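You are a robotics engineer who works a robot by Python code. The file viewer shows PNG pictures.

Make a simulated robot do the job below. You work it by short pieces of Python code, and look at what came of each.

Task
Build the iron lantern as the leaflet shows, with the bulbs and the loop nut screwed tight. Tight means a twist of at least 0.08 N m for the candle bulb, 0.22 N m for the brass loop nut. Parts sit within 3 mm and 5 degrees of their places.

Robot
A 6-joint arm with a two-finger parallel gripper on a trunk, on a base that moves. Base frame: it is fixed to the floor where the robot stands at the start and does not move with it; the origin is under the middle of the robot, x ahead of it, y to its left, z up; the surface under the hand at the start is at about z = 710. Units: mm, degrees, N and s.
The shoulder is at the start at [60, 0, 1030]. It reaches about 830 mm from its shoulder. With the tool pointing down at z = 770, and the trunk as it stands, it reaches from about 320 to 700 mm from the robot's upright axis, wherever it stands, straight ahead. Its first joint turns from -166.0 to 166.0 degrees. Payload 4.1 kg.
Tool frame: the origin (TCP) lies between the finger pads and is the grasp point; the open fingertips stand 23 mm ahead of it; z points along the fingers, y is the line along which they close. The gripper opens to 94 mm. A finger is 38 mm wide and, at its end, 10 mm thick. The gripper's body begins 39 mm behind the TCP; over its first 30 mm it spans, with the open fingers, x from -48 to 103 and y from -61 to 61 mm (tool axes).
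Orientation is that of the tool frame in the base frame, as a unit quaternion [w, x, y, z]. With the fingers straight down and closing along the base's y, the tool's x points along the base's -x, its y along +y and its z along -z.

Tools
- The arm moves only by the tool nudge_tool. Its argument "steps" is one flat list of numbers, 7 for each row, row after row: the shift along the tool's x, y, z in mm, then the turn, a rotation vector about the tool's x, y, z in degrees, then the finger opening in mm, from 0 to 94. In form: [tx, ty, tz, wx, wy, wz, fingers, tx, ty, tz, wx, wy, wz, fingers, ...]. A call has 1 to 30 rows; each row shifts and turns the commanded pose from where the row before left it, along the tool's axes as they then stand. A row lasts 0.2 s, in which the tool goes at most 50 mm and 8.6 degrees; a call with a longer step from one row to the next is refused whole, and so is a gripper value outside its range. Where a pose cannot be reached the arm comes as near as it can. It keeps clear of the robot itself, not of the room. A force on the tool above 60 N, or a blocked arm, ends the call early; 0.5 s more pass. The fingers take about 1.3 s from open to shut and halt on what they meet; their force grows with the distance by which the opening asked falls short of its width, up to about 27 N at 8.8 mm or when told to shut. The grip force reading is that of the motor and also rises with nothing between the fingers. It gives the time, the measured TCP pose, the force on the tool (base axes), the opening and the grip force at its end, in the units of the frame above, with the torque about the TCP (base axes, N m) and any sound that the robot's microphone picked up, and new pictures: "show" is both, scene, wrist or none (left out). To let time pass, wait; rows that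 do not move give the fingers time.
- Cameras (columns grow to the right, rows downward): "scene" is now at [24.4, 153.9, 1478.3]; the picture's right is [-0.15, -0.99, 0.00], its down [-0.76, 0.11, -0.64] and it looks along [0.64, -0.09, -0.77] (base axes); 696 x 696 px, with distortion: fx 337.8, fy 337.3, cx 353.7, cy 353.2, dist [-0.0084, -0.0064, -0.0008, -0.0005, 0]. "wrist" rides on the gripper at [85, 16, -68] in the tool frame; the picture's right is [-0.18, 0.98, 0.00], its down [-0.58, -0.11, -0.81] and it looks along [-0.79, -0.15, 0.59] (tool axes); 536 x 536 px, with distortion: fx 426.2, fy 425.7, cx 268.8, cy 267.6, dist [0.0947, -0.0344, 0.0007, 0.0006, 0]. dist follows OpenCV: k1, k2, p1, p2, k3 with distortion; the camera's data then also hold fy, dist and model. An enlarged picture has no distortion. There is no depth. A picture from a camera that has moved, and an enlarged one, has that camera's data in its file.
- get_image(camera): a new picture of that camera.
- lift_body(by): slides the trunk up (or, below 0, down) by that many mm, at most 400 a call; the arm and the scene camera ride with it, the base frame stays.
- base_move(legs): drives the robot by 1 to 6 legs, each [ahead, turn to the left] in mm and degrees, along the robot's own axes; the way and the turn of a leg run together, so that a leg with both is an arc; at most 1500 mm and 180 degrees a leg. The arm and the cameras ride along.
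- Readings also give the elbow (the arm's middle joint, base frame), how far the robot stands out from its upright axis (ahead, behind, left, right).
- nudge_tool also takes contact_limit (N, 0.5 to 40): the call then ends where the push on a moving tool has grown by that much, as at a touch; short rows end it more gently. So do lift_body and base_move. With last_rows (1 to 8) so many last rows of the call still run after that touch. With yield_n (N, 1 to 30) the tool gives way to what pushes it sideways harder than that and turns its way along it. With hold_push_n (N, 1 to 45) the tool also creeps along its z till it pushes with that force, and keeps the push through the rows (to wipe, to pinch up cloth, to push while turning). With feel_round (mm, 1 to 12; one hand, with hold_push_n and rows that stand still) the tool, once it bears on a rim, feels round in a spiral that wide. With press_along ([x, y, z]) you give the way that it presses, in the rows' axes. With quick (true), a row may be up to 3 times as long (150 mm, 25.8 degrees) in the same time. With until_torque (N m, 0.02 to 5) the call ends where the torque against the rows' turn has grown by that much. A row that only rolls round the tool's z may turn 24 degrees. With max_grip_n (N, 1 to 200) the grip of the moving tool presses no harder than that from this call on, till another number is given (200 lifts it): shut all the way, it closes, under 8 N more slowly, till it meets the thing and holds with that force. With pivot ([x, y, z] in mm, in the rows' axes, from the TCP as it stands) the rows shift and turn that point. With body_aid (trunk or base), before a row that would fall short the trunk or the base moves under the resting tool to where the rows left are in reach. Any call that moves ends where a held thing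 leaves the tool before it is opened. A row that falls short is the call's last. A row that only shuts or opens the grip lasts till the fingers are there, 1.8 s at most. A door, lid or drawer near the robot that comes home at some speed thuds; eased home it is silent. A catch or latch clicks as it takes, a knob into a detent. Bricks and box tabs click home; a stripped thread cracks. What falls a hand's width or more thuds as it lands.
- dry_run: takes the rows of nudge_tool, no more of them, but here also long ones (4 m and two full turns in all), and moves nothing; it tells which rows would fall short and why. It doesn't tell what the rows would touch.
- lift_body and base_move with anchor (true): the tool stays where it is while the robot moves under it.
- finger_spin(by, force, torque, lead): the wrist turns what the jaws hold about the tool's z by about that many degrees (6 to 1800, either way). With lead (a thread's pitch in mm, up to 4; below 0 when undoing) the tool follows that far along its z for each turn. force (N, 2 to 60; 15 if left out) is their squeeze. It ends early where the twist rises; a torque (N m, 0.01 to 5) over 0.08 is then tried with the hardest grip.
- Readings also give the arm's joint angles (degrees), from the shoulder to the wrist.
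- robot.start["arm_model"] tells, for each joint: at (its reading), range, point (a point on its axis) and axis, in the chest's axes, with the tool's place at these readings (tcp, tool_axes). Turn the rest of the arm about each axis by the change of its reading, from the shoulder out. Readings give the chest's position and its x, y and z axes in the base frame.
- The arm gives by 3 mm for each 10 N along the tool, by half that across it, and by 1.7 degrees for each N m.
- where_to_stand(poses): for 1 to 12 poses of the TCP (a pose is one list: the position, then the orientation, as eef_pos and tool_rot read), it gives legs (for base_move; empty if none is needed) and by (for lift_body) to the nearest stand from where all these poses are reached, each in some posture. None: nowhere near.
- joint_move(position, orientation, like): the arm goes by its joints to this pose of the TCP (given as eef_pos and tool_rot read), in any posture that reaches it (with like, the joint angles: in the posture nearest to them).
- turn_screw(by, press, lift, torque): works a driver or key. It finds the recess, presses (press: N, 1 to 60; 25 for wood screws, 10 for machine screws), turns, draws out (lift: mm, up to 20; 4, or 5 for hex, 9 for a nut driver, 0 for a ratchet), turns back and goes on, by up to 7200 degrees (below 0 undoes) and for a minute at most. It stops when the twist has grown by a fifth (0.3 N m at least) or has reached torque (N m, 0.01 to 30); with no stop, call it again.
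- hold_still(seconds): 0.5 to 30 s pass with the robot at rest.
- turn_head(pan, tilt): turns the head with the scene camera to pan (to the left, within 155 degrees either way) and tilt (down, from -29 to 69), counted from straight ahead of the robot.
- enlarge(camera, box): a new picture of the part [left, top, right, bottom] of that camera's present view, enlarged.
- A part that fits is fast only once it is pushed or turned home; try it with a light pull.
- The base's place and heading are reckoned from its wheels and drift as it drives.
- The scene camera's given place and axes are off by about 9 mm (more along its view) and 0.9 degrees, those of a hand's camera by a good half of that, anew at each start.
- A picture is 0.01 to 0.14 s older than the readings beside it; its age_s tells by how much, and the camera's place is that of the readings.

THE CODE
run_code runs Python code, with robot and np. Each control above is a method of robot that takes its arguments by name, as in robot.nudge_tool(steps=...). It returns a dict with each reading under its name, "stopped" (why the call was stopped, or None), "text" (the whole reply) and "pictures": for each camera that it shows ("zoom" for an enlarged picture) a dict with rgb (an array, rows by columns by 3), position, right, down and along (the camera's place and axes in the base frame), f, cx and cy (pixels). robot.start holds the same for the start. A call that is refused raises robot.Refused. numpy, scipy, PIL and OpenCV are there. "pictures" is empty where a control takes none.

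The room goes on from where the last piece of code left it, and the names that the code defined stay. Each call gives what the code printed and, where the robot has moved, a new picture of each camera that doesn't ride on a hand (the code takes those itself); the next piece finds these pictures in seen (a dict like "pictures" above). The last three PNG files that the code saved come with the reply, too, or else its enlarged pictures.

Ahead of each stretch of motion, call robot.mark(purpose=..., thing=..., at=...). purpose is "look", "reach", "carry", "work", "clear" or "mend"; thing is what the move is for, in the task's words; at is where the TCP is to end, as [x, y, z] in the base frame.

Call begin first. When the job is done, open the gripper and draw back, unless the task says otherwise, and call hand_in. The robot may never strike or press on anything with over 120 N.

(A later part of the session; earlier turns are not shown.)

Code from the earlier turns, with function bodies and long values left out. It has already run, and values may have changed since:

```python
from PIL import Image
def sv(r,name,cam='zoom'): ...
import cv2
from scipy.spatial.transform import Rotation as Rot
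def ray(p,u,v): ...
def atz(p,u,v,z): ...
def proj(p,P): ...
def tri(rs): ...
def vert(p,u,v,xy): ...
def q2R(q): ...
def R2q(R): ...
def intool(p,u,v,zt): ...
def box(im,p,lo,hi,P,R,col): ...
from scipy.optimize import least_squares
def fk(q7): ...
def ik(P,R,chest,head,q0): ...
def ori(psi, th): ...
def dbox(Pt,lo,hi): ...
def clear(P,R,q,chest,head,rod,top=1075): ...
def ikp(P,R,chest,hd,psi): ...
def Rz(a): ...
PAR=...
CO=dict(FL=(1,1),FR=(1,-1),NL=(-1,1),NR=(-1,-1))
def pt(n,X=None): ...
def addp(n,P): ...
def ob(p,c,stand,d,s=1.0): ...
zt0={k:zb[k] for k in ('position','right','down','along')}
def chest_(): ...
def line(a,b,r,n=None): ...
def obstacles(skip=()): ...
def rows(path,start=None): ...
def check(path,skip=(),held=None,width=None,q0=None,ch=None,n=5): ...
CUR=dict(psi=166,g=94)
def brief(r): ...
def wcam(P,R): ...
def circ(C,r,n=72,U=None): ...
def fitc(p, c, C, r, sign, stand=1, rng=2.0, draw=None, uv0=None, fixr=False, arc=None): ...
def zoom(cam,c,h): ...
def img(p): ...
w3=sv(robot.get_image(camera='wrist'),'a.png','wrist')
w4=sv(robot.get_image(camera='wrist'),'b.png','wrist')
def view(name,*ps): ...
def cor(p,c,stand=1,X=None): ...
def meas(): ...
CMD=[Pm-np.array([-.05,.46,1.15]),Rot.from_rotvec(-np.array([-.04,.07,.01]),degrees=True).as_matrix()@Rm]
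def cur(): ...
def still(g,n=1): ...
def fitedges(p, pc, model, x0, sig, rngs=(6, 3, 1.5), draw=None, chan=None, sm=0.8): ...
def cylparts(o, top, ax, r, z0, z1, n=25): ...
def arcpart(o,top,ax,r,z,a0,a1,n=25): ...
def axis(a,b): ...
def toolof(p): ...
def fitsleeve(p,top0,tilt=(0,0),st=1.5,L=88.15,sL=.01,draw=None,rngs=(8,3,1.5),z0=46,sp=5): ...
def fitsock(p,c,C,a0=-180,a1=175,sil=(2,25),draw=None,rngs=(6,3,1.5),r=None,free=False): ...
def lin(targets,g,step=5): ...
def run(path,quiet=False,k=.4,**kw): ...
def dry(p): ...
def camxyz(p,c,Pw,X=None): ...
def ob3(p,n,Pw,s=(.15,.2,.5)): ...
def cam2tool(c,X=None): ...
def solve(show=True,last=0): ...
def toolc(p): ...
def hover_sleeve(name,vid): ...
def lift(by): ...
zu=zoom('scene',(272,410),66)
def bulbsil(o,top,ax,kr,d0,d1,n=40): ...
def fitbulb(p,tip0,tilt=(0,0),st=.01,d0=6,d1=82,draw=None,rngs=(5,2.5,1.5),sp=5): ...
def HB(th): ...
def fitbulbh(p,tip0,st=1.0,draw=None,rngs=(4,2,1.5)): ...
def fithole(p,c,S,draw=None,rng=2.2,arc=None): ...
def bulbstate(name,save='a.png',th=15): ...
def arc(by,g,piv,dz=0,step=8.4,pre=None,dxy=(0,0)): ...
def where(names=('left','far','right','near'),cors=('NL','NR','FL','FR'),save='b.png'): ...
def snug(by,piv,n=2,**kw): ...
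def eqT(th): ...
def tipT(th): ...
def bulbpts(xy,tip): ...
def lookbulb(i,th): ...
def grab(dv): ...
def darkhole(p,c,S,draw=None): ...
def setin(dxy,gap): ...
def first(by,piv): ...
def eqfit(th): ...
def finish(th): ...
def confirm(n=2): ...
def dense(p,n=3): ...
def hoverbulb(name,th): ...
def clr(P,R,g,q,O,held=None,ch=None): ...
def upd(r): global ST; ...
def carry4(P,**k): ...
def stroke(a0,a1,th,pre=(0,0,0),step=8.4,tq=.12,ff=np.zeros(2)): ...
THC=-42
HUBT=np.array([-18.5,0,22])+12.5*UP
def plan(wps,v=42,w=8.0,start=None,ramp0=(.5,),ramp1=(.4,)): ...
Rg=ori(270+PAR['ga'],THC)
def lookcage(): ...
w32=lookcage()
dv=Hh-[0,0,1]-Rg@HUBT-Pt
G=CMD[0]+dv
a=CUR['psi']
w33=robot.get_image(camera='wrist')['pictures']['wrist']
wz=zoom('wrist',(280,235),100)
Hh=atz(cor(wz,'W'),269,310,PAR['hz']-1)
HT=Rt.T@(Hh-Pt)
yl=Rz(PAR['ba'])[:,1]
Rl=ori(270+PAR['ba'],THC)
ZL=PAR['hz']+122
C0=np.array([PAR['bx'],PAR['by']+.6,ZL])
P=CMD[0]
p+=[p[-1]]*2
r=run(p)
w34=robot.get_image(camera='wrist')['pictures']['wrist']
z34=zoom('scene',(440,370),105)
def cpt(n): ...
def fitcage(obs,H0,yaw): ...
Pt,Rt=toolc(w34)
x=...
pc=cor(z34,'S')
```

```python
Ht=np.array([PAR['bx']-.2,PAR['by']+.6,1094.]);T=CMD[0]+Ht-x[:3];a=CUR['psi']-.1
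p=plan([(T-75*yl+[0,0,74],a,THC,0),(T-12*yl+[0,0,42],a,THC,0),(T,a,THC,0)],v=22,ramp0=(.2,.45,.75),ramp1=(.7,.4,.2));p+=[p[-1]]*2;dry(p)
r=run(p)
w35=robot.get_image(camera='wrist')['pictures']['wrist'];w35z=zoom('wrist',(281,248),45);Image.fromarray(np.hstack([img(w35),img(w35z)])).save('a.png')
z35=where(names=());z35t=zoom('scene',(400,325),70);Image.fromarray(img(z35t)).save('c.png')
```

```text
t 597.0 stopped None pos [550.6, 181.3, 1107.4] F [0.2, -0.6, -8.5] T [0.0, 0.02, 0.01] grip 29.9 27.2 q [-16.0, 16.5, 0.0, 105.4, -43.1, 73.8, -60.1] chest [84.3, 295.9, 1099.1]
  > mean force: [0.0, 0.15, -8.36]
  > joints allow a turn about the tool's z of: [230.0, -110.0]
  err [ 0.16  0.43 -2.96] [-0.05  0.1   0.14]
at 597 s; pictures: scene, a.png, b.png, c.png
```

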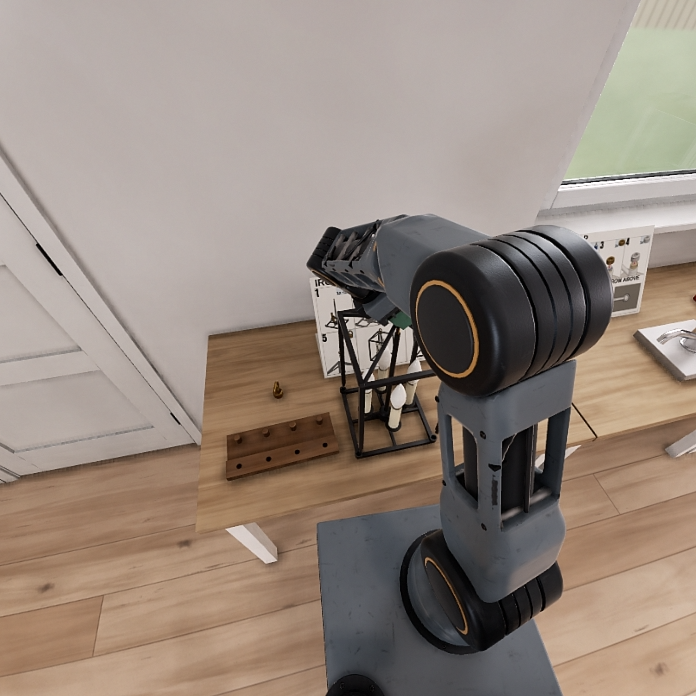

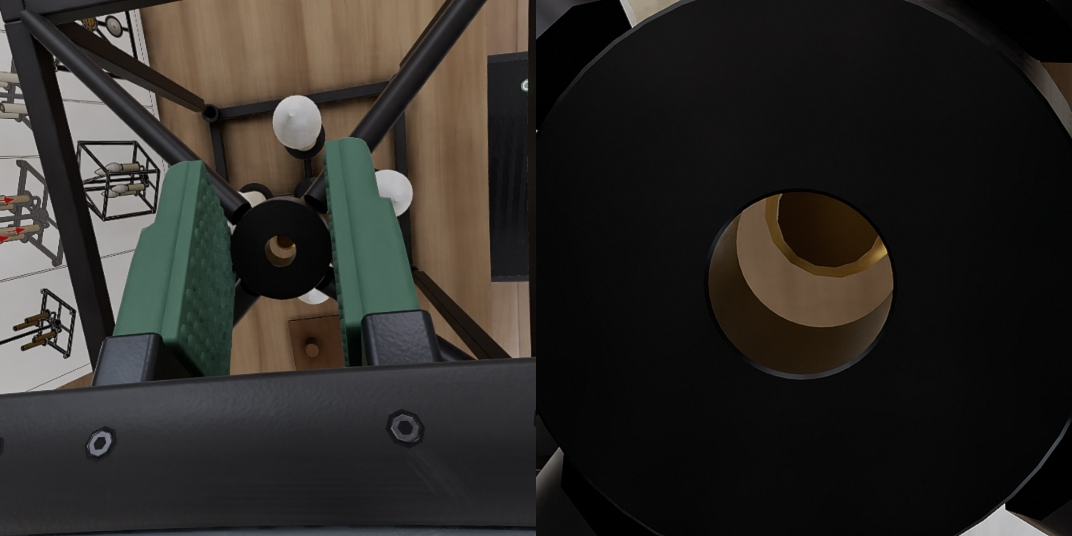

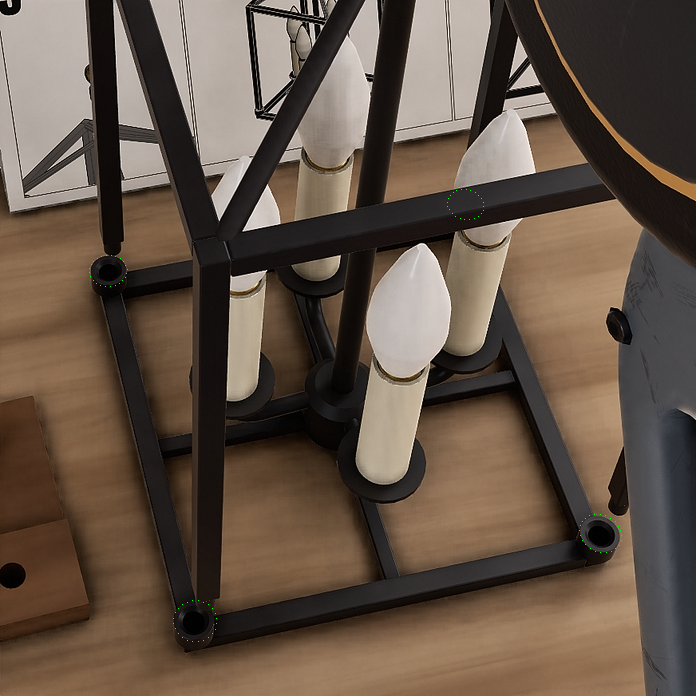

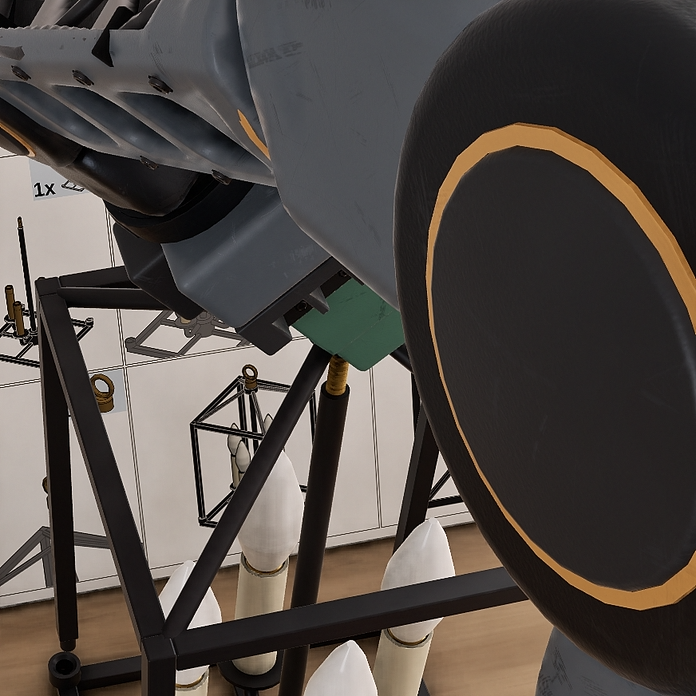

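```python
Pt,Rt=toolc(w35);H0=Pt+Rt@HT;print(H0)
x,Rc_=fitcage([(cor(z35,'S'),{'foot:FL':(112.5,249),'foot:NR':(618,508),'post:NL':(211,249)},1.),(cor(z35t,'S'),{'post:FL':(52,286)},1.),(cor(w35,'W'),{'hub':(280.5,251),'foot:FR':(203,108),'post:FR':(14,11)},2.)],H0,PAR['ba'])
pc=cor(w35z,'W')
for gap in (18,20,22): print(gap,atz(pc,265,284,H0[2])-atz(pc,297,208,H0[2]-gap))
pc=cor(z35,'S');A=Rz(PAR['ba']);im=img(z35)
for n,uv in (('FL',(108.5,271.5)),('NL',(193.5,621)),('NR',(598.5,533.5))):
    o=fitsock(z35,'S',atz(pc,*uv,PAR['bz']),70,290,sil=None,r=9.8,rngs=(3,1.5),draw=im);print(n,A.T@(o[1]-[PAR['bx'],PAR['by'],0]),o[2:])
cr=[]
for u in ((110,260),(200,605),(607,520)): cr.append(cv2.resize((255*(im[u[1]-45:u[1]+45,u[0]-45:u[0]+45]/255.)**.55).astype('uint8'),None,fx=5,fy=5,interpolation=cv2.INTER_CUBIC))
Image.fromarray(np.hstack(cr)).save('a.png')
```

```text
[ 550.71  179.15 1093.95]
pose [ 551.48  179.37 1093.09   -9.02   -0.54    0.32] res [ 0.4 -0.3 -0.3  0.9  0.8  0.8 -1.8 -0.4 -1.1  0.5  0.2 -0.1 -0.3 -2.   0.5  0.1 -0.6]
FL [ 98.55  97.36 753.76]
FR [  99.47 -102.93  755.78]
NL [-101.75   96.45  754.56]
NR [-100.83 -103.83  756.58]
18 [ 0.45  1.1  18.  ]
20 [ 0.21  0.86 20.  ]
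22 [-0.03  0.63 22.  ]
FL [ 99.96 100.01 732.19] (0.19, 46)
NL [-100.22  100.88  732.19] (0.2, 42)
NR [-100.65  -99.25  732.19] (0.1, 42)
at 597 s; pictures: a.png
```

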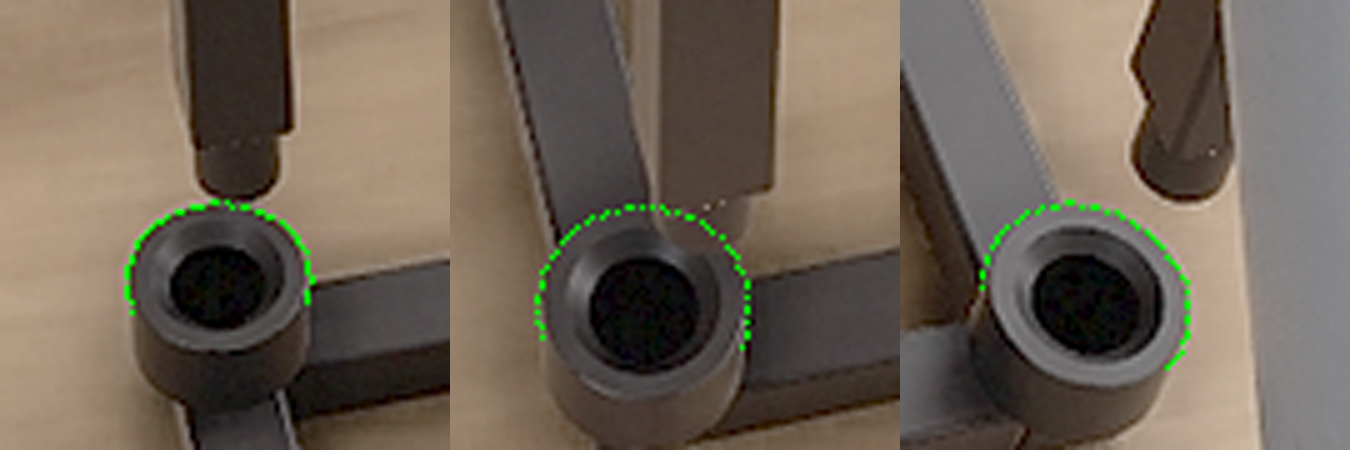

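```python
dR=Rz(-9.46)@Rc_.T;P,R=cur();C=P+R@HT;rv=Rot.from_matrix(dR).as_rotvec();print(np.degrees(rv))
p=[]
for t in (.3,.7,1,1):
    A_=Rot.from_rotvec(rv*t).as_matrix();p.append((C+A_@(P-C)+t*np.array([-.25,-.6,-4]),A_@R,0,CUR['psi']))
r=run(p,k=0)
w36=robot.get_image(camera='wrist')['pictures']['wrist'];w36z=zoom('wrist',(281,248),45);Image.fromarray(np.hstack([img(w36),img(w36z)])).save('b.png')
def feet():
    z=where(names=(),cors=(),save='c.png');im=img(z);pc=cor(z,'S');cr=[];zf=(meas()[0]+meas()[1]@HT)[2]+PAR['tz']-PAR['hz']
    for u,uv in zip(((110,260),(200,605),(607,520)),((108.5,271.5),(193.5,621),(598.5,533.5))):
        c=cv2.resize((255*(im[u[1]-45:u[1]+45,u[0]-45:u[0]+45]/255.)**.55).astype('uint8'),None,fx=5,fy=5,interpolation=cv2.INTER_CUBIC)
        B=atz(pc,*uv,PAR['bz']);B[2]=zf
        for v in proj(pc,circ(B,4,24)): cv2.circle(c,(int((v[0]-u[0]+45.5)*5),int((v[1]-u[1]+45.5)*5)),1,(0,255,0),-1)
        cr.append(c)
    Image.fromarray(np.hstack(cr)).save('a.png');return z
z36=feet()
```

```text
[ 0.53 -0.32 -0.44]
t 598.0 stopped None pos [551.0, 180.8, 1104.1] F [0.1, -0.1, -8.7] T [0.03, -0.04, 0.01] grip 29.9 26.9 q [-15.7, 16.8, 0.0, 105.6, -42.7, 73.3, -59.7] chest [84.2, 295.9, 1099.1]
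  > joints allow a turn about the tool's z of: [230.0, -110.0]
  err [ 0.83  0.5  -1.08] [-0.17  0.22 -0.04]
at 598 s; pictures: scene, b.png, c.png, a.png
```

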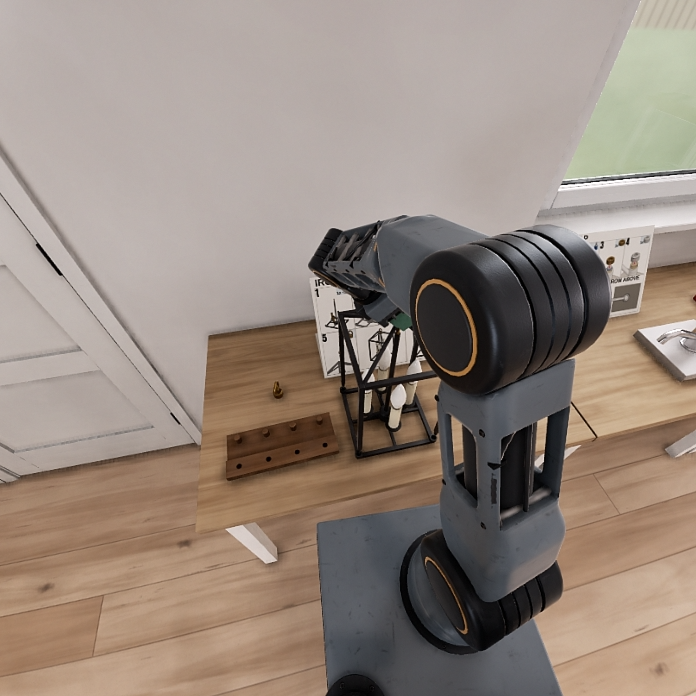

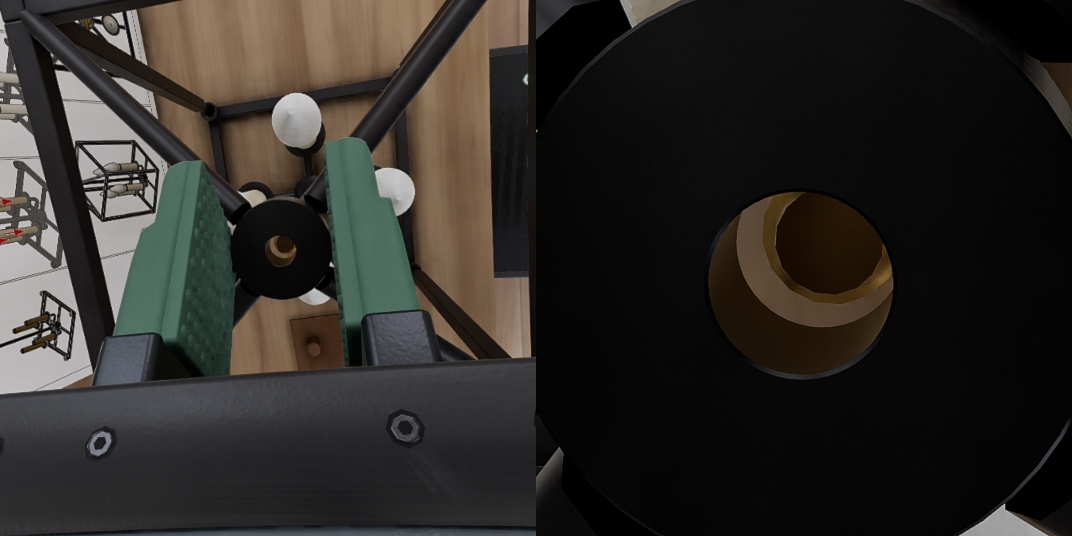

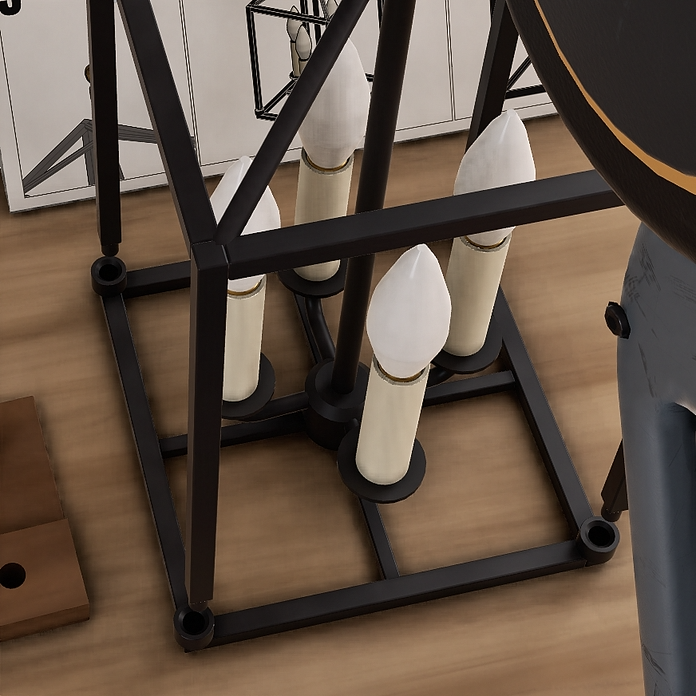

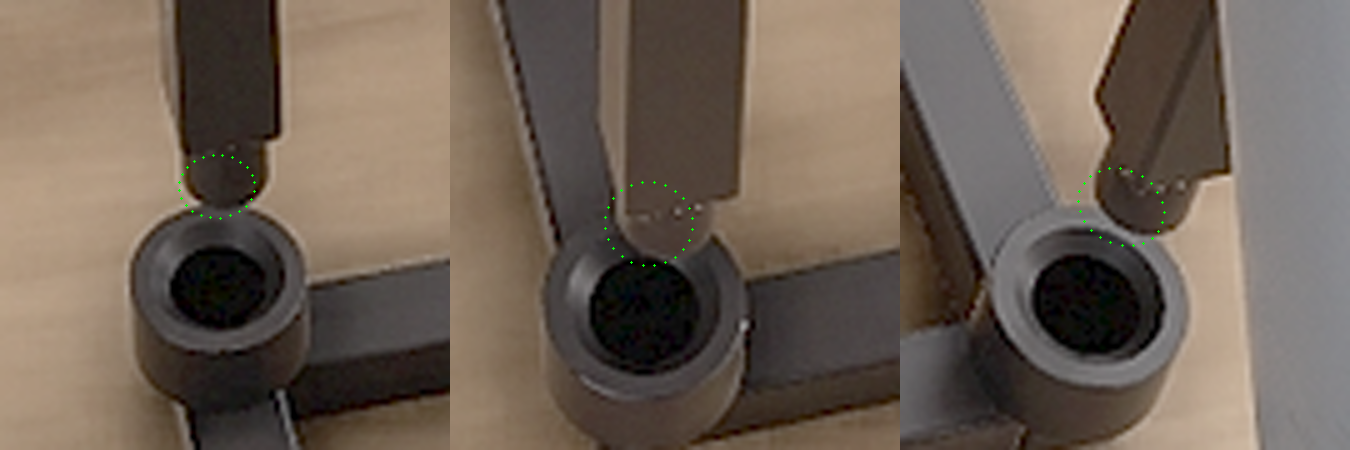

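```python
P,R=cur();C=P+R@HT;rv=np.radians(.2)*np.array([.88,-.47,0]);p=[];z0=meas()[0][2]
for z_ in np.arange(2,36,2.):
    t=min(1,z_/8);A_=Rot.from_rotvec(rv*t).as_matrix();p.append((C+A_@(P-C)+np.array([-.2,0,-z_]),A_@R,0,CUR['psi']))
r=run(p,contact_limit=9,k=.3);print('down',z0-meas()[0][2],'hub z',(meas()[0]+meas()[1]@HT)[2])
w37=robot.get_image(camera='wrist')['pictures']['wrist'];w37z=zoom('wrist',(281,248),60);Image.fromarray(np.hstack([img(w37),img(w37z)])).save('b.png')
z37=feet()
```

```text
t 602.1 stopped stopped in row 17: the force on the tool changed by as much as was asked; the commanded pose now lies on the row's line, as far along as the tool got pos [551.1, 180.1, 1075.5] F [0.7, 0.5, -5.7] T [-0.03, -0.01, 0.02] grip 29.9 27.0 q [-15.6, 19.2, 0.0, 107.6, -43.6, 69.9, -56.5] chest [84.3, 296.0, 1099.1]
  > joints allow a turn about the tool's z of: [220.0, -110.0]
  > stopped in row 17: the force on the tool changed by as much as was asked; the commanded pose now lies on the row's line, as far along as the tool got
  err [ 1.15 -0.15  0.01] [-0.1   0.19 -0.09]
down 28.59999999999991 hub z 1059.8553187899472
at 602 s; pictures: scene, b.png, c.png, a.png
```

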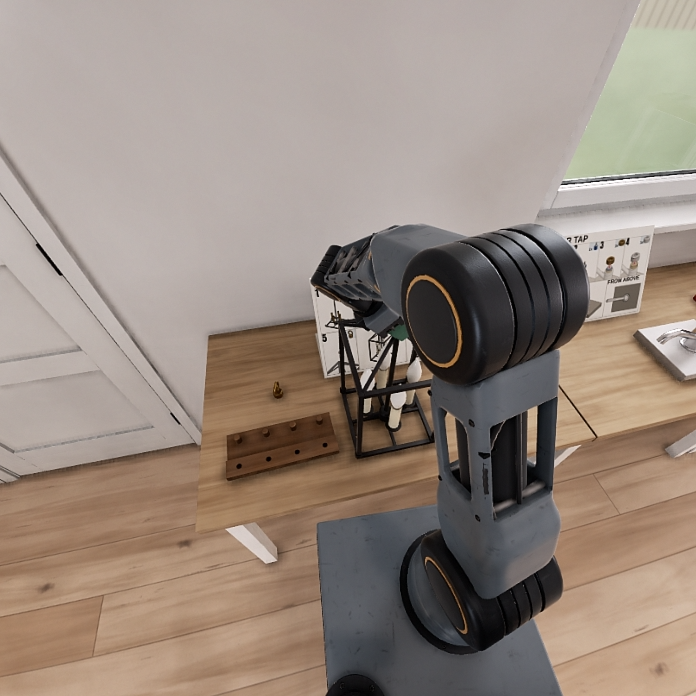

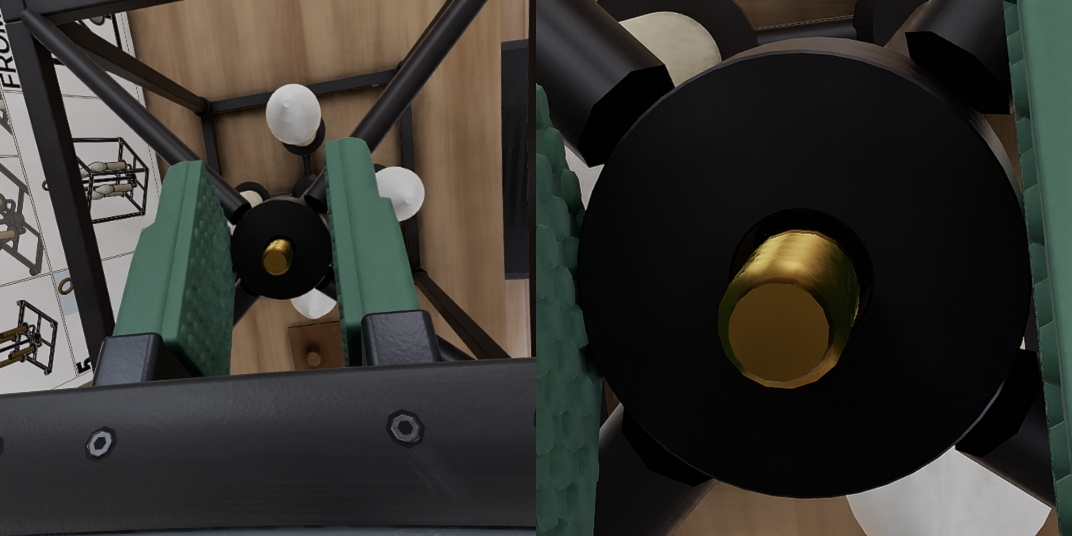

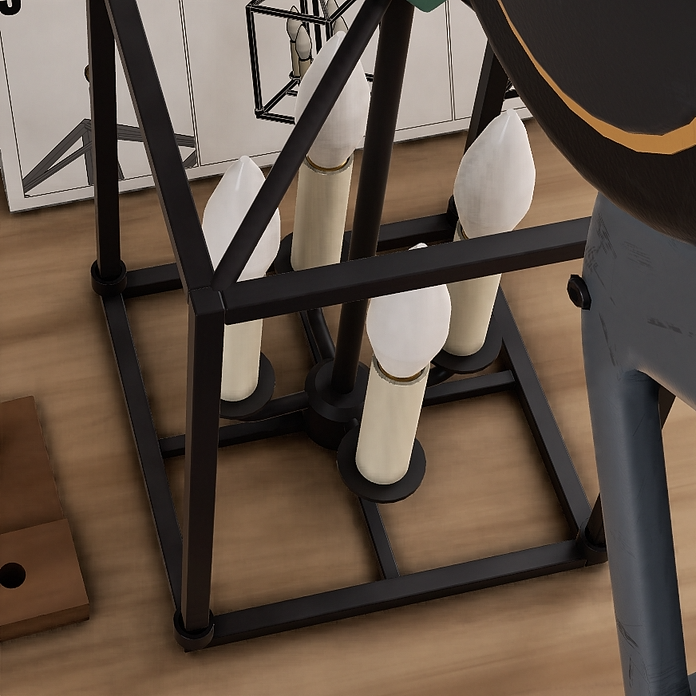

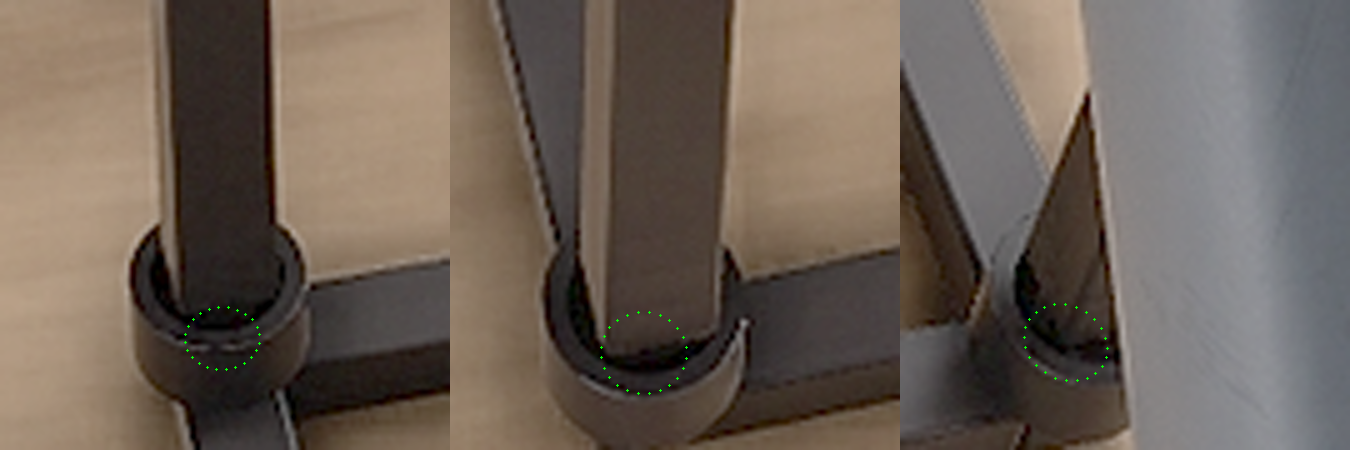

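```python
zn=zoom('scene',(278,390),40);Image.fromarray(img(zn)).save('b.png')
rs=[ray(cor(w3,'W'),347.5,215.5),ray(cor(w4,'W'),273,222),ray(cor(zt0,'S',0),439,106),ray(cor(zu,'S'),338,115)]
Cn,e=tri(rs);print('ring centre',Cn,e)
def nutmodel(o,x):
    C=x[:3];yaw=np.radians(x[3]);Rm,rm=x[4],x[5];u=np.array([np.cos(yaw),np.sin(yaw),0]);zz=np.array([0,0,1.]);a=np.radians(np.linspace(-40,220,40))
    c=C+Rm*(np.outer(np.cos(a),u)+np.outer(np.sin(a),zz));t=np.outer(-np.sin(a),u)+np.outer(np.cos(a),zz);n=np.cross(t,c-o);n/=np.linalg.norm(n,axis=1,keepdims=True)
    ax=axis(0,0);return [c+rm*n,c-rm*n]+cylparts(o,C,ax,x[6],x[7]-12,x[7]-1,10)+[arcpart(o,C,ax,x[6],x[7],-70,70)]
ims=[]
for p_,c,s_,h_ in ((w4,'W',1,50),(w3,'W',1,42),(zn,'S',1,100),(zu,'S',1,70)):
    pc=cor(p_,c,s_);im=img(p_)
    x_,e,n=fitedges(p_,pc,lambda x:nutmodel(pc['position'],x),np.r_[Cn,-20,13,3.3,12,Cn[2]-PAR['tz']],[1.5,1.5,.5,10,1,1,1,1],draw=im,rngs=(4,3,2,1.5));print(x_,e)
    u=proj(pc,Cn-[0,0,10])[0].astype(int);ims.append(cv2.resize(im[u[1]-h_:u[1]+h_,u[0]-h_:u[0]+h_],(400,400),interpolation=cv2.INTER_NEAREST))
Image.fromarray(np.hstack(ims)).save('a.png')
```

```text
ring centre [731.51 438.56 746.45] [np.float64(0.4461709082572583), np.float64(0.5871429202847944), np.float64(0.49246422477609675), np.float64(0.46549309749896634)]
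[731.18 437.77 746.32 -20.02  13.42   0.86  13.32  30.9 ] 0.15
[731.98 438.24 746.53 -11.31  14.07   0.    13.29  37.28] 0.12
[731.75 438.99 746.46 -23.06  12.73   2.9   13.09  34.71] 0.23
[732.24 438.68 746.51 -22.64  15.08   4.1   13.45  37.81] 0.22
at 602 s; pictures: b.png, a.png
```

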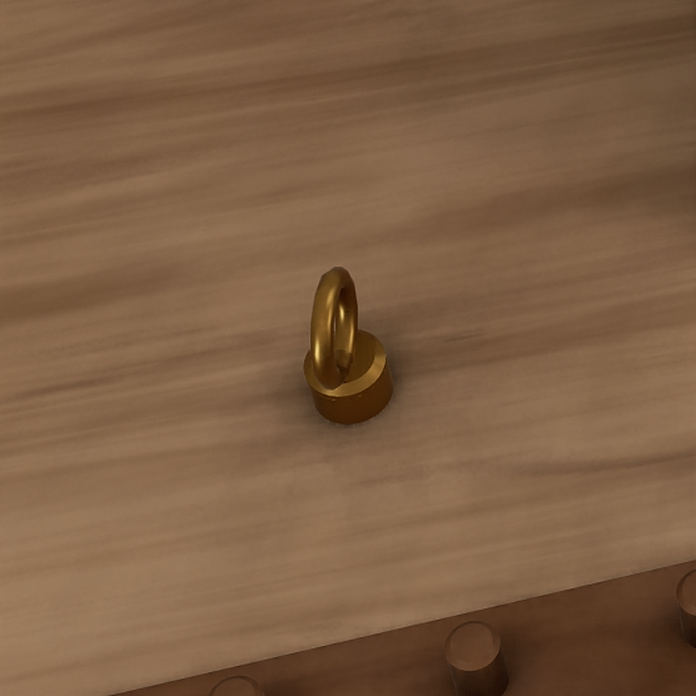

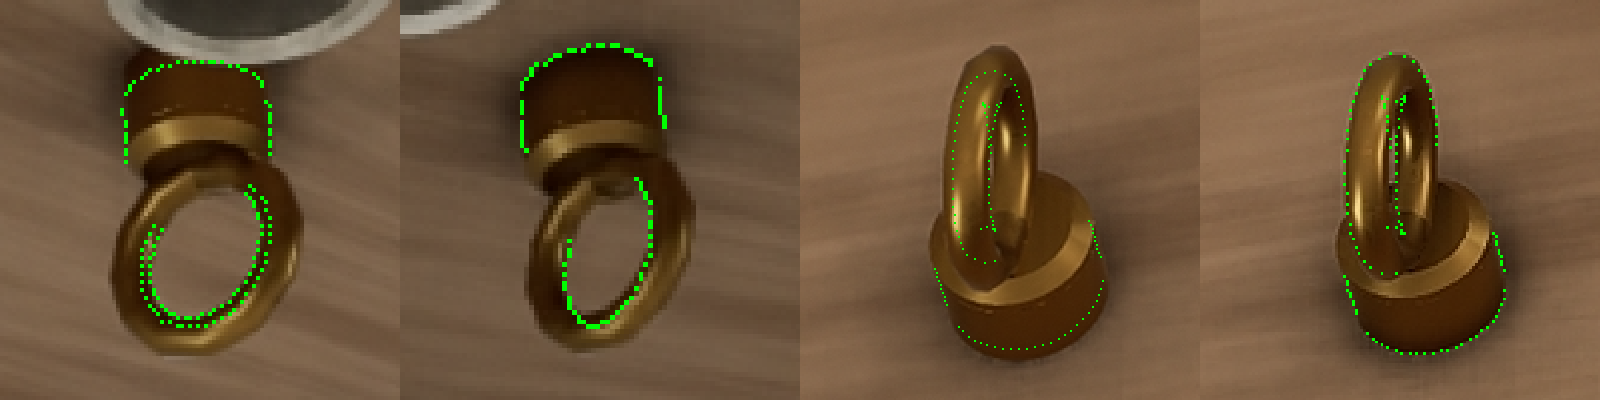

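```python
res=[]
for p_,c in ((w4,'W'),(w3,'W'),(zn,'S'),(zu,'S')):
    pc=cor(p_,c);x_,e,n=fitedges(p_,pc,lambda x:nutmodel(pc['position'],x),np.r_[731.8,438.6,747,-23,16,3.6,13.3,37],[1,1,.5,5,.7,.4,.4,1],rngs=(2.5,2,1.5));print(x_,e);res.append(x_)
NX=np.median(res,0);NX[3]=np.mean([res[2][3],res[3][3]]);print(NX)
P=CMD[0]-[0,0,2.6];a=CUR['psi']
r=run([(P,CMD[1],0,a)]*3,k=0)
assert r['mean force'][2]>0
robot.mark(purpose='clear',thing='lantern cage',at=list(P+[0,10,55]))
r=run(still(46),quiet=True,k=.5);print(r['grip_width'])
PAR.update(gx=PAR['bx']-.2,gy=PAR['by']+.4,ga=-9.46);dzc=1060.5-PAR['hz'];CAGE0=dict(hz=PAR['hz'],gt=PAR['gt']);PAR['hz']+=dzc;PAR['gt']+=dzc
G=NX[:3]+[0,0,10];an=180+NX[3]
p=plan([(P+[0,10,55],a,-40,46),([620,320,1095],222,-22,44),([715,425,930],175,-4,40),(G+[0,0,75],an,0,36),(G+[0,0,38],an,0,36)],ramp0=(.3,.6),ramp1=(.6,.3))
check(dense(p,2),n=4);dry(p)
```

```text
[731.51 438.05 746.36 -24.06  16.09   3.57  13.22  36.72] 0.12
[731.24 437.89 746.57 -24.03  16.07   3.63  13.26  36.74] 0.13
[731.04 438.82 746.91 -23.93  16.05   3.68  13.23  37.61] 0.23
[731.32 438.86 746.92 -23.71  15.99   3.73  13.21  37.41] 0.15
[731.28 438.44 746.74 -23.82  16.06   3.65  13.23  37.08]
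t 602.8 stopped None pos [550.8, 179.9, 1075.3] F [0.7, 0.1, -0.3] T [-0.03, 0.09, 0.01] grip 29.9 26.4 q [-15.6, 19.4, 0.0, 107.3, -43.6, 70.0, -56.5] chest [84.1, 296.0, 1099.2]
  > mean force: [1.47, 0.23, -1.61]
  > joints allow a turn about the tool's z of: [220.0, -110.0]
  err [ 0.51 -0.3   2.41] [-0.24  0.27 -0.2 ]
Traceback (most recent call last):
  File "code96", line 7, in <module>
    assert r['mean force'][2]>0
           ^^^^^^^^^^^^^^^^^^^^
AssertionError
at 603 s; pictures: scene
```

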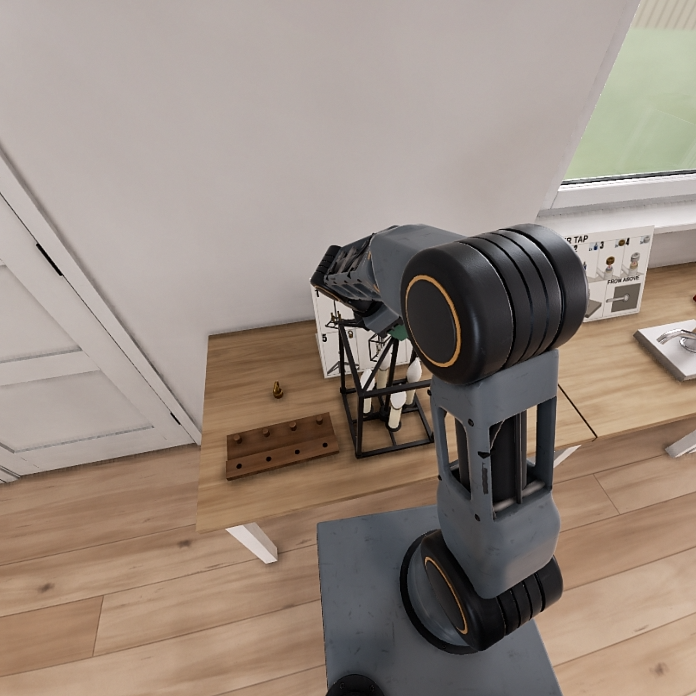

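```python
P=CMD[0]-[0,0,2.2];a=CUR['psi']
r=run([(P,CMD[1],0,a)]*3,k=0)
robot.mark(purpose='clear',thing='lantern cage',at=list(P+[0,10,60]))
r=run([(P+[0,0,2.2],CMD[1],46,a)]*3,quiet=True,k=.9);print(r['grip_width'],r['eef_pos'])
P=CMD[0].copy()
PAR.update(gx=PAR['bx']-.2,gy=PAR['by']+.4,ga=-9.46);dzc=1060.5-PAR['hz'];CAGE0=dict(hz=PAR['hz'],gt=PAR['gt']);PAR['hz']+=dzc;PAR['gt']+=dzc
G=NX[:3]+[0,0,10];an=180+NX[3]
p=plan([(P+[0,10,55],a,-40,46),([620,320,1095],222,-22,44),([715,425,930],175,-4,40),(G+[0,0,80],an,0,36),(G+[0,0,40],an,0,36)],ramp0=(.3,.6),ramp1=(.6,.3))
check(dense(p,2),n=4);dry(p+[(G,p[-1][1],36,an)])
```

```text
t 603.5 stopped None pos [550.7, 179.9, 1075.2] F [2.5, -2.6, 8.4] T [-0.01, 0.13, 0.0] grip 29.9 26.8 q [-15.7, 19.5, 0.0, 107.3, -43.6, 70.0, -56.5] chest [83.8, 295.9, 1099.3]
  > mean force: [3.06, -1.59, 7.48]
  > joints allow a turn about the tool's z of: [220.0, -110.0]
  err [ 0.41 -0.3   4.51] [-0.22  0.15 -0.06]
45.8 [549.8, 179.7, 1071.9]
rows 38 ikerr 0.0 qmin [-29.  16.  48. -44.  55. -61.] qmax [-16.  77. 108.   1.  89.  39.] maxstep [1. 3. 3. 3. 2. 4.]
[(('fing', 'cage'), (3, 0)), (('fing', 'rod'), (15, 0)), (('body', 'rod'), (39, 0)), (('body', 'cage'), (42, 0))]
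at 604 s; pictures: scene
```

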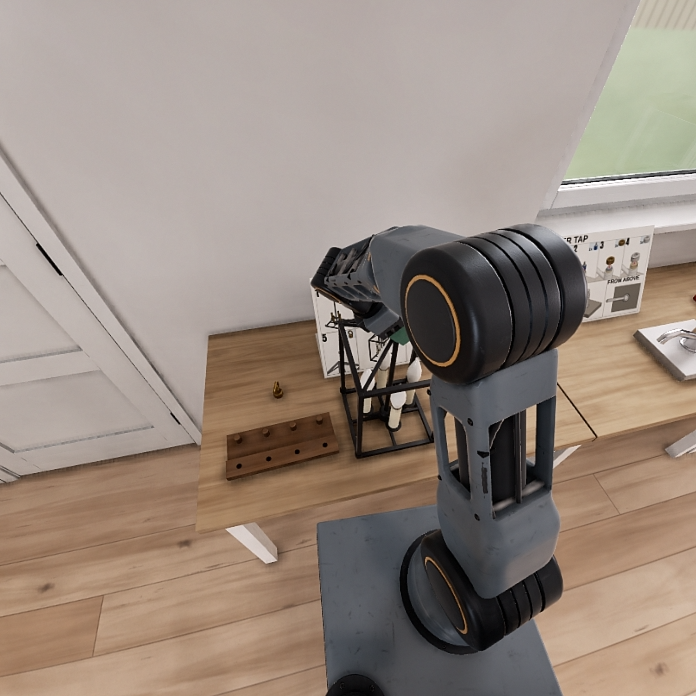

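```python
robot.mark(purpose='reach',thing='brass loop nut',at=list(G))
r=run(p)
w40=robot.get_image(camera='wrist')['pictures']['wrist'];pc=cor(w40,'W');im=img(w40)
x40,e,n=fitedges(w40,pc,lambda x:nutmodel(pc['position'],x),NX,[3,3,2,5,.1,.1,.1,.3],rngs=(6,3,2,1.5),draw=im);print(x40,e)
Pt,Rt=toolc(w40);print('ring in tool',Rt.T@(x40[:3]-Pt));Image.fromarray(im).resize((1072,1072)).save('a.png')
z40=zoom('scene',(400,385),80);Image.fromarray(img(z40)).save('b.png');z40t=zoom('scene',(399,330),30);Image.fromarray(img(z40t)).save('c.png')
```

```text
t 608.5 stopped None pos [732.2, 439.5, 799.2] F [-0.8, 0.0, 0.3] T [0.0, -0.04, 0.0] grip 36.7 0.0 q [-28.7, 76.6, 0.0, 47.7, 0.2, 55.6, 38.3] chest [83.8, 296.0, 1099.1]
  > joints allow a turn about the tool's z of: [130.0, -210.0]
  err [0.92 1.06 2.46] [ 0.2  -0.16  0.39]
[732.04 437.47 746.58 -24.33  15.97   3.65  13.24  37.7 ] 0.21
ring in tool [-0.16 -1.82 52.5 ]
at 608 s; pictures: scene, a.png, b.png, c.png
```

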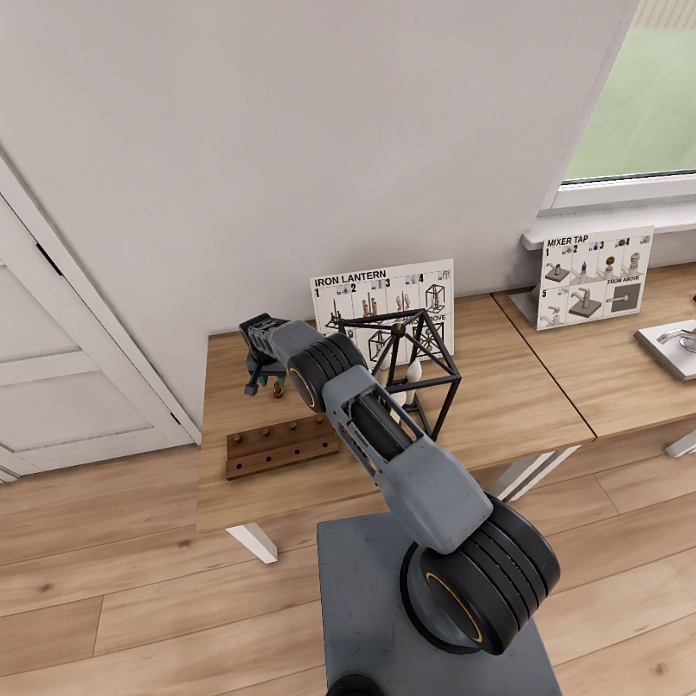

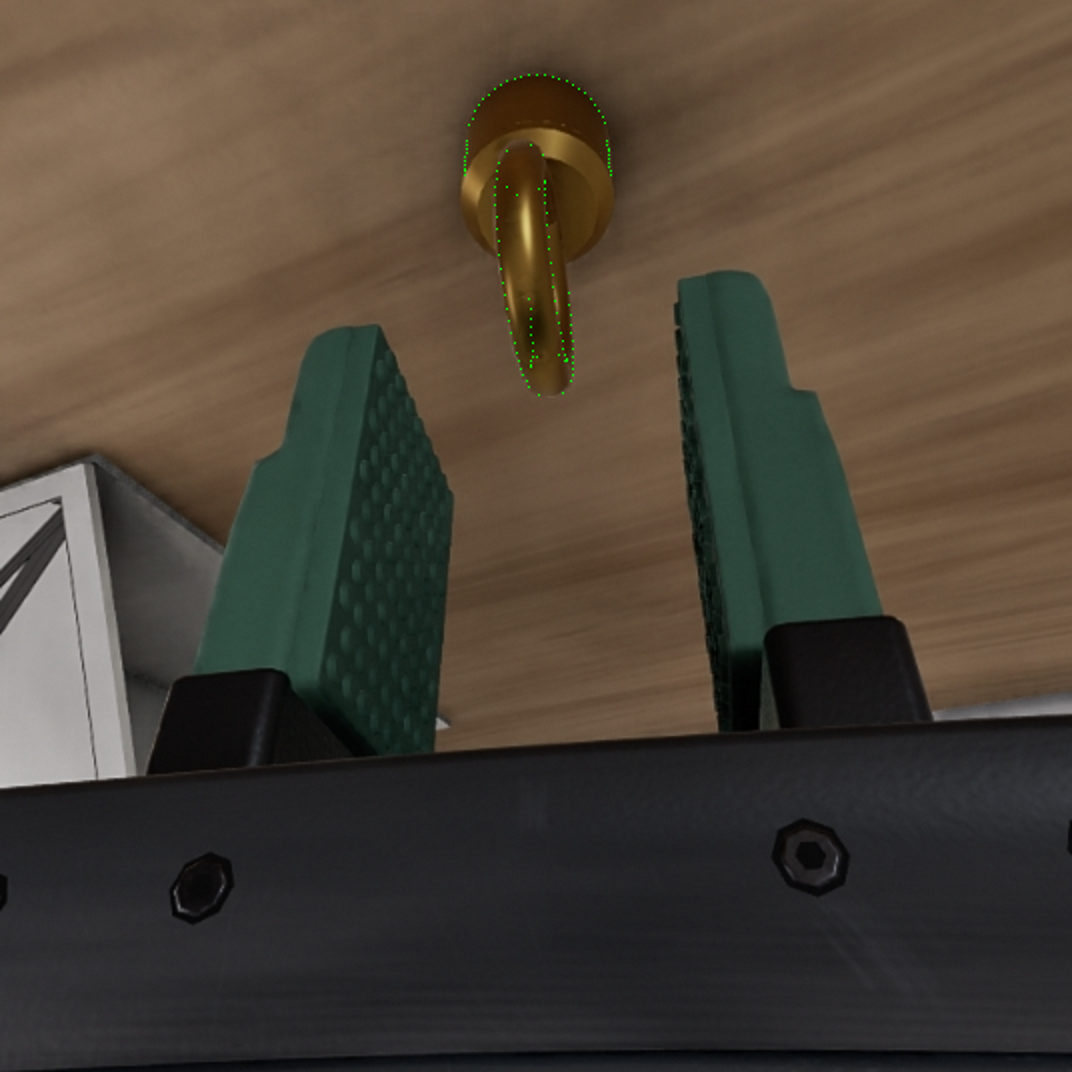

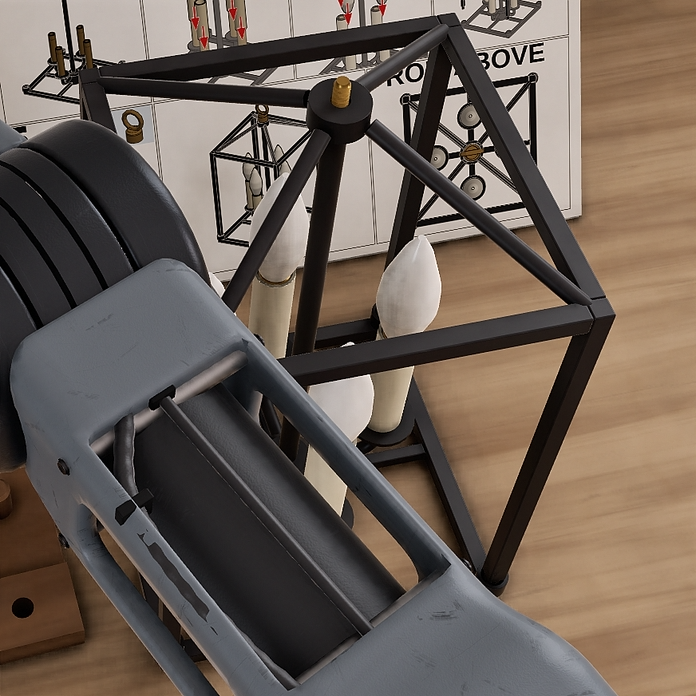

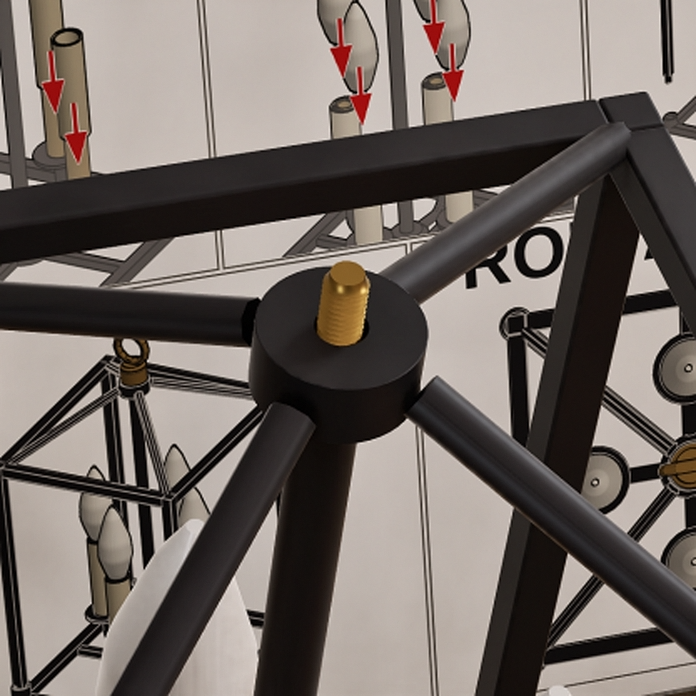

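```python
pc=cor(z40t,'S');STUD=vert(pc,346,273,[PAR['bx']-.2,PAR['by']+.4]);HUB=vert(pc,340.5,325,STUD);print(STUD,HUB)
an=180-24.0;Rg=ori(an,0);RT=np.array([.3,0,9.5]);dv=x40[:3]-Rg@RT-Pt;G=CMD[0]+dv
p=plan([(G+[0,0,15],an,0,30),(G,an,0,24)],v=20);p+=[p[-1]]+[(G,Rg,0,an)]*5;dry(p)
r=run(p,max_grip_n=18)
assert 4<r['grip_width']<9
w41=sv(robot.get_image(camera='wrist'),'a.png','wrist')
P=CMD[0];A0=260.5;H=STUD+[0,0,47+9]
p=plan([(P+[0,0,50],an,0,0),([700,400,980],195,0,0),([620,290,1150],232,0,0),(H+[8,12,22],256,0,0),(H,A0,0,0)],ramp0=(.3,.6),ramp1=(.6,.3))
check(dense(p,2),held=np.array([[0,0,35,17.],[0,0,10,19]]),width=8,n=5);dry(p)
```

```text
[ 551.15  179.77 1073.13] [ 550.94  179.45 1060.57]
t 611.8 stopped None pos [732.5, 437.8, 756.6] F [0.5, -0.4, 0.5] T [-0.02, 0.05, -0.01] grip 7.3 22.6 q [-28.6, 83.6, 0.0, 41.4, 0.1, 55.0, 38.6] chest [83.9, 296.0, 1099.1]
  > mean force: [0.04, -0.17, -0.13]
  > joints allow a turn about the tool's z of: [130.0, -210.0]
  err [0.98 0.53 1.88] [ 0.11 -0.02  0.21]
rows 38 ikerr 0.0 qmin [-29.  11.  43.  -0.  55. -94.] qmax [  0.  83. 101.   0.  75.  39.] maxstep [2. 3. 3. 0. 1. 6.]
[(('held', 'rod'), (0, 37)), (('held', 'cage'), (10, 37)), (('fing', 'rod'), (29, 37)), (('fing', 'cage'), (39, 37)), (('fore', 'cage'), (55, 0))]
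at 612 s; pictures: scene, a.png
```

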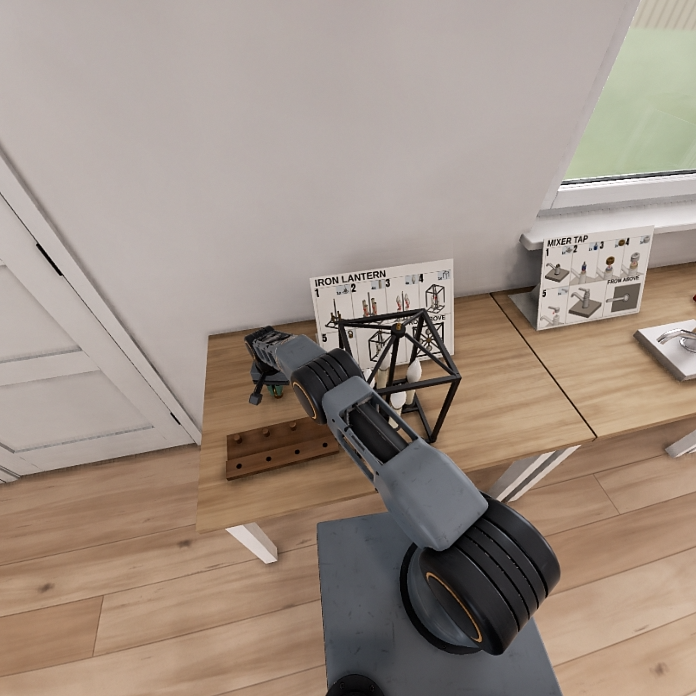

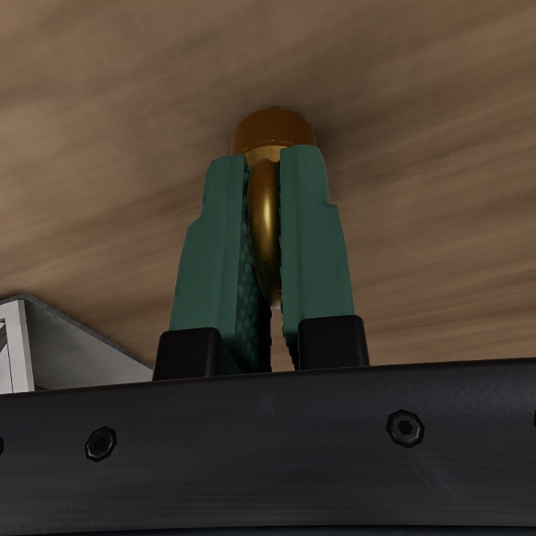

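```python
robot.mark(purpose='carry',thing='brass loop nut',at=list(H-[0,0,12]))
r=run(p)
w42=robot.get_image(camera='wrist')['pictures']['wrist'];w42z=zoom('wrist',(272,115),75)
Image.fromarray(np.hstack([img(w42),img(w42z)])).save('a.png')
z42=zoom('scene',(399,320),35);Image.fromarray(img(z42)).save('b.png')
```

```text
t 616.2 stopped None pos [548.5, 180.0, 1130.8] F [0.4, 0.1, -0.6] T [-0.03, 0.01, 0.0] grip 7.3 22.4 q [0.3, 10.5, 0.0, 101.4, 0.0, 67.8, -94.4] chest [83.9, 296.0, 1099.1]
  > joints allow a turn about the tool's z of: [260.0, -70.0]
  err [-2.65  0.23  1.67] [-0.01 -0.16 -0.16]
at 616 s; pictures: scene, a.png, b.png
```

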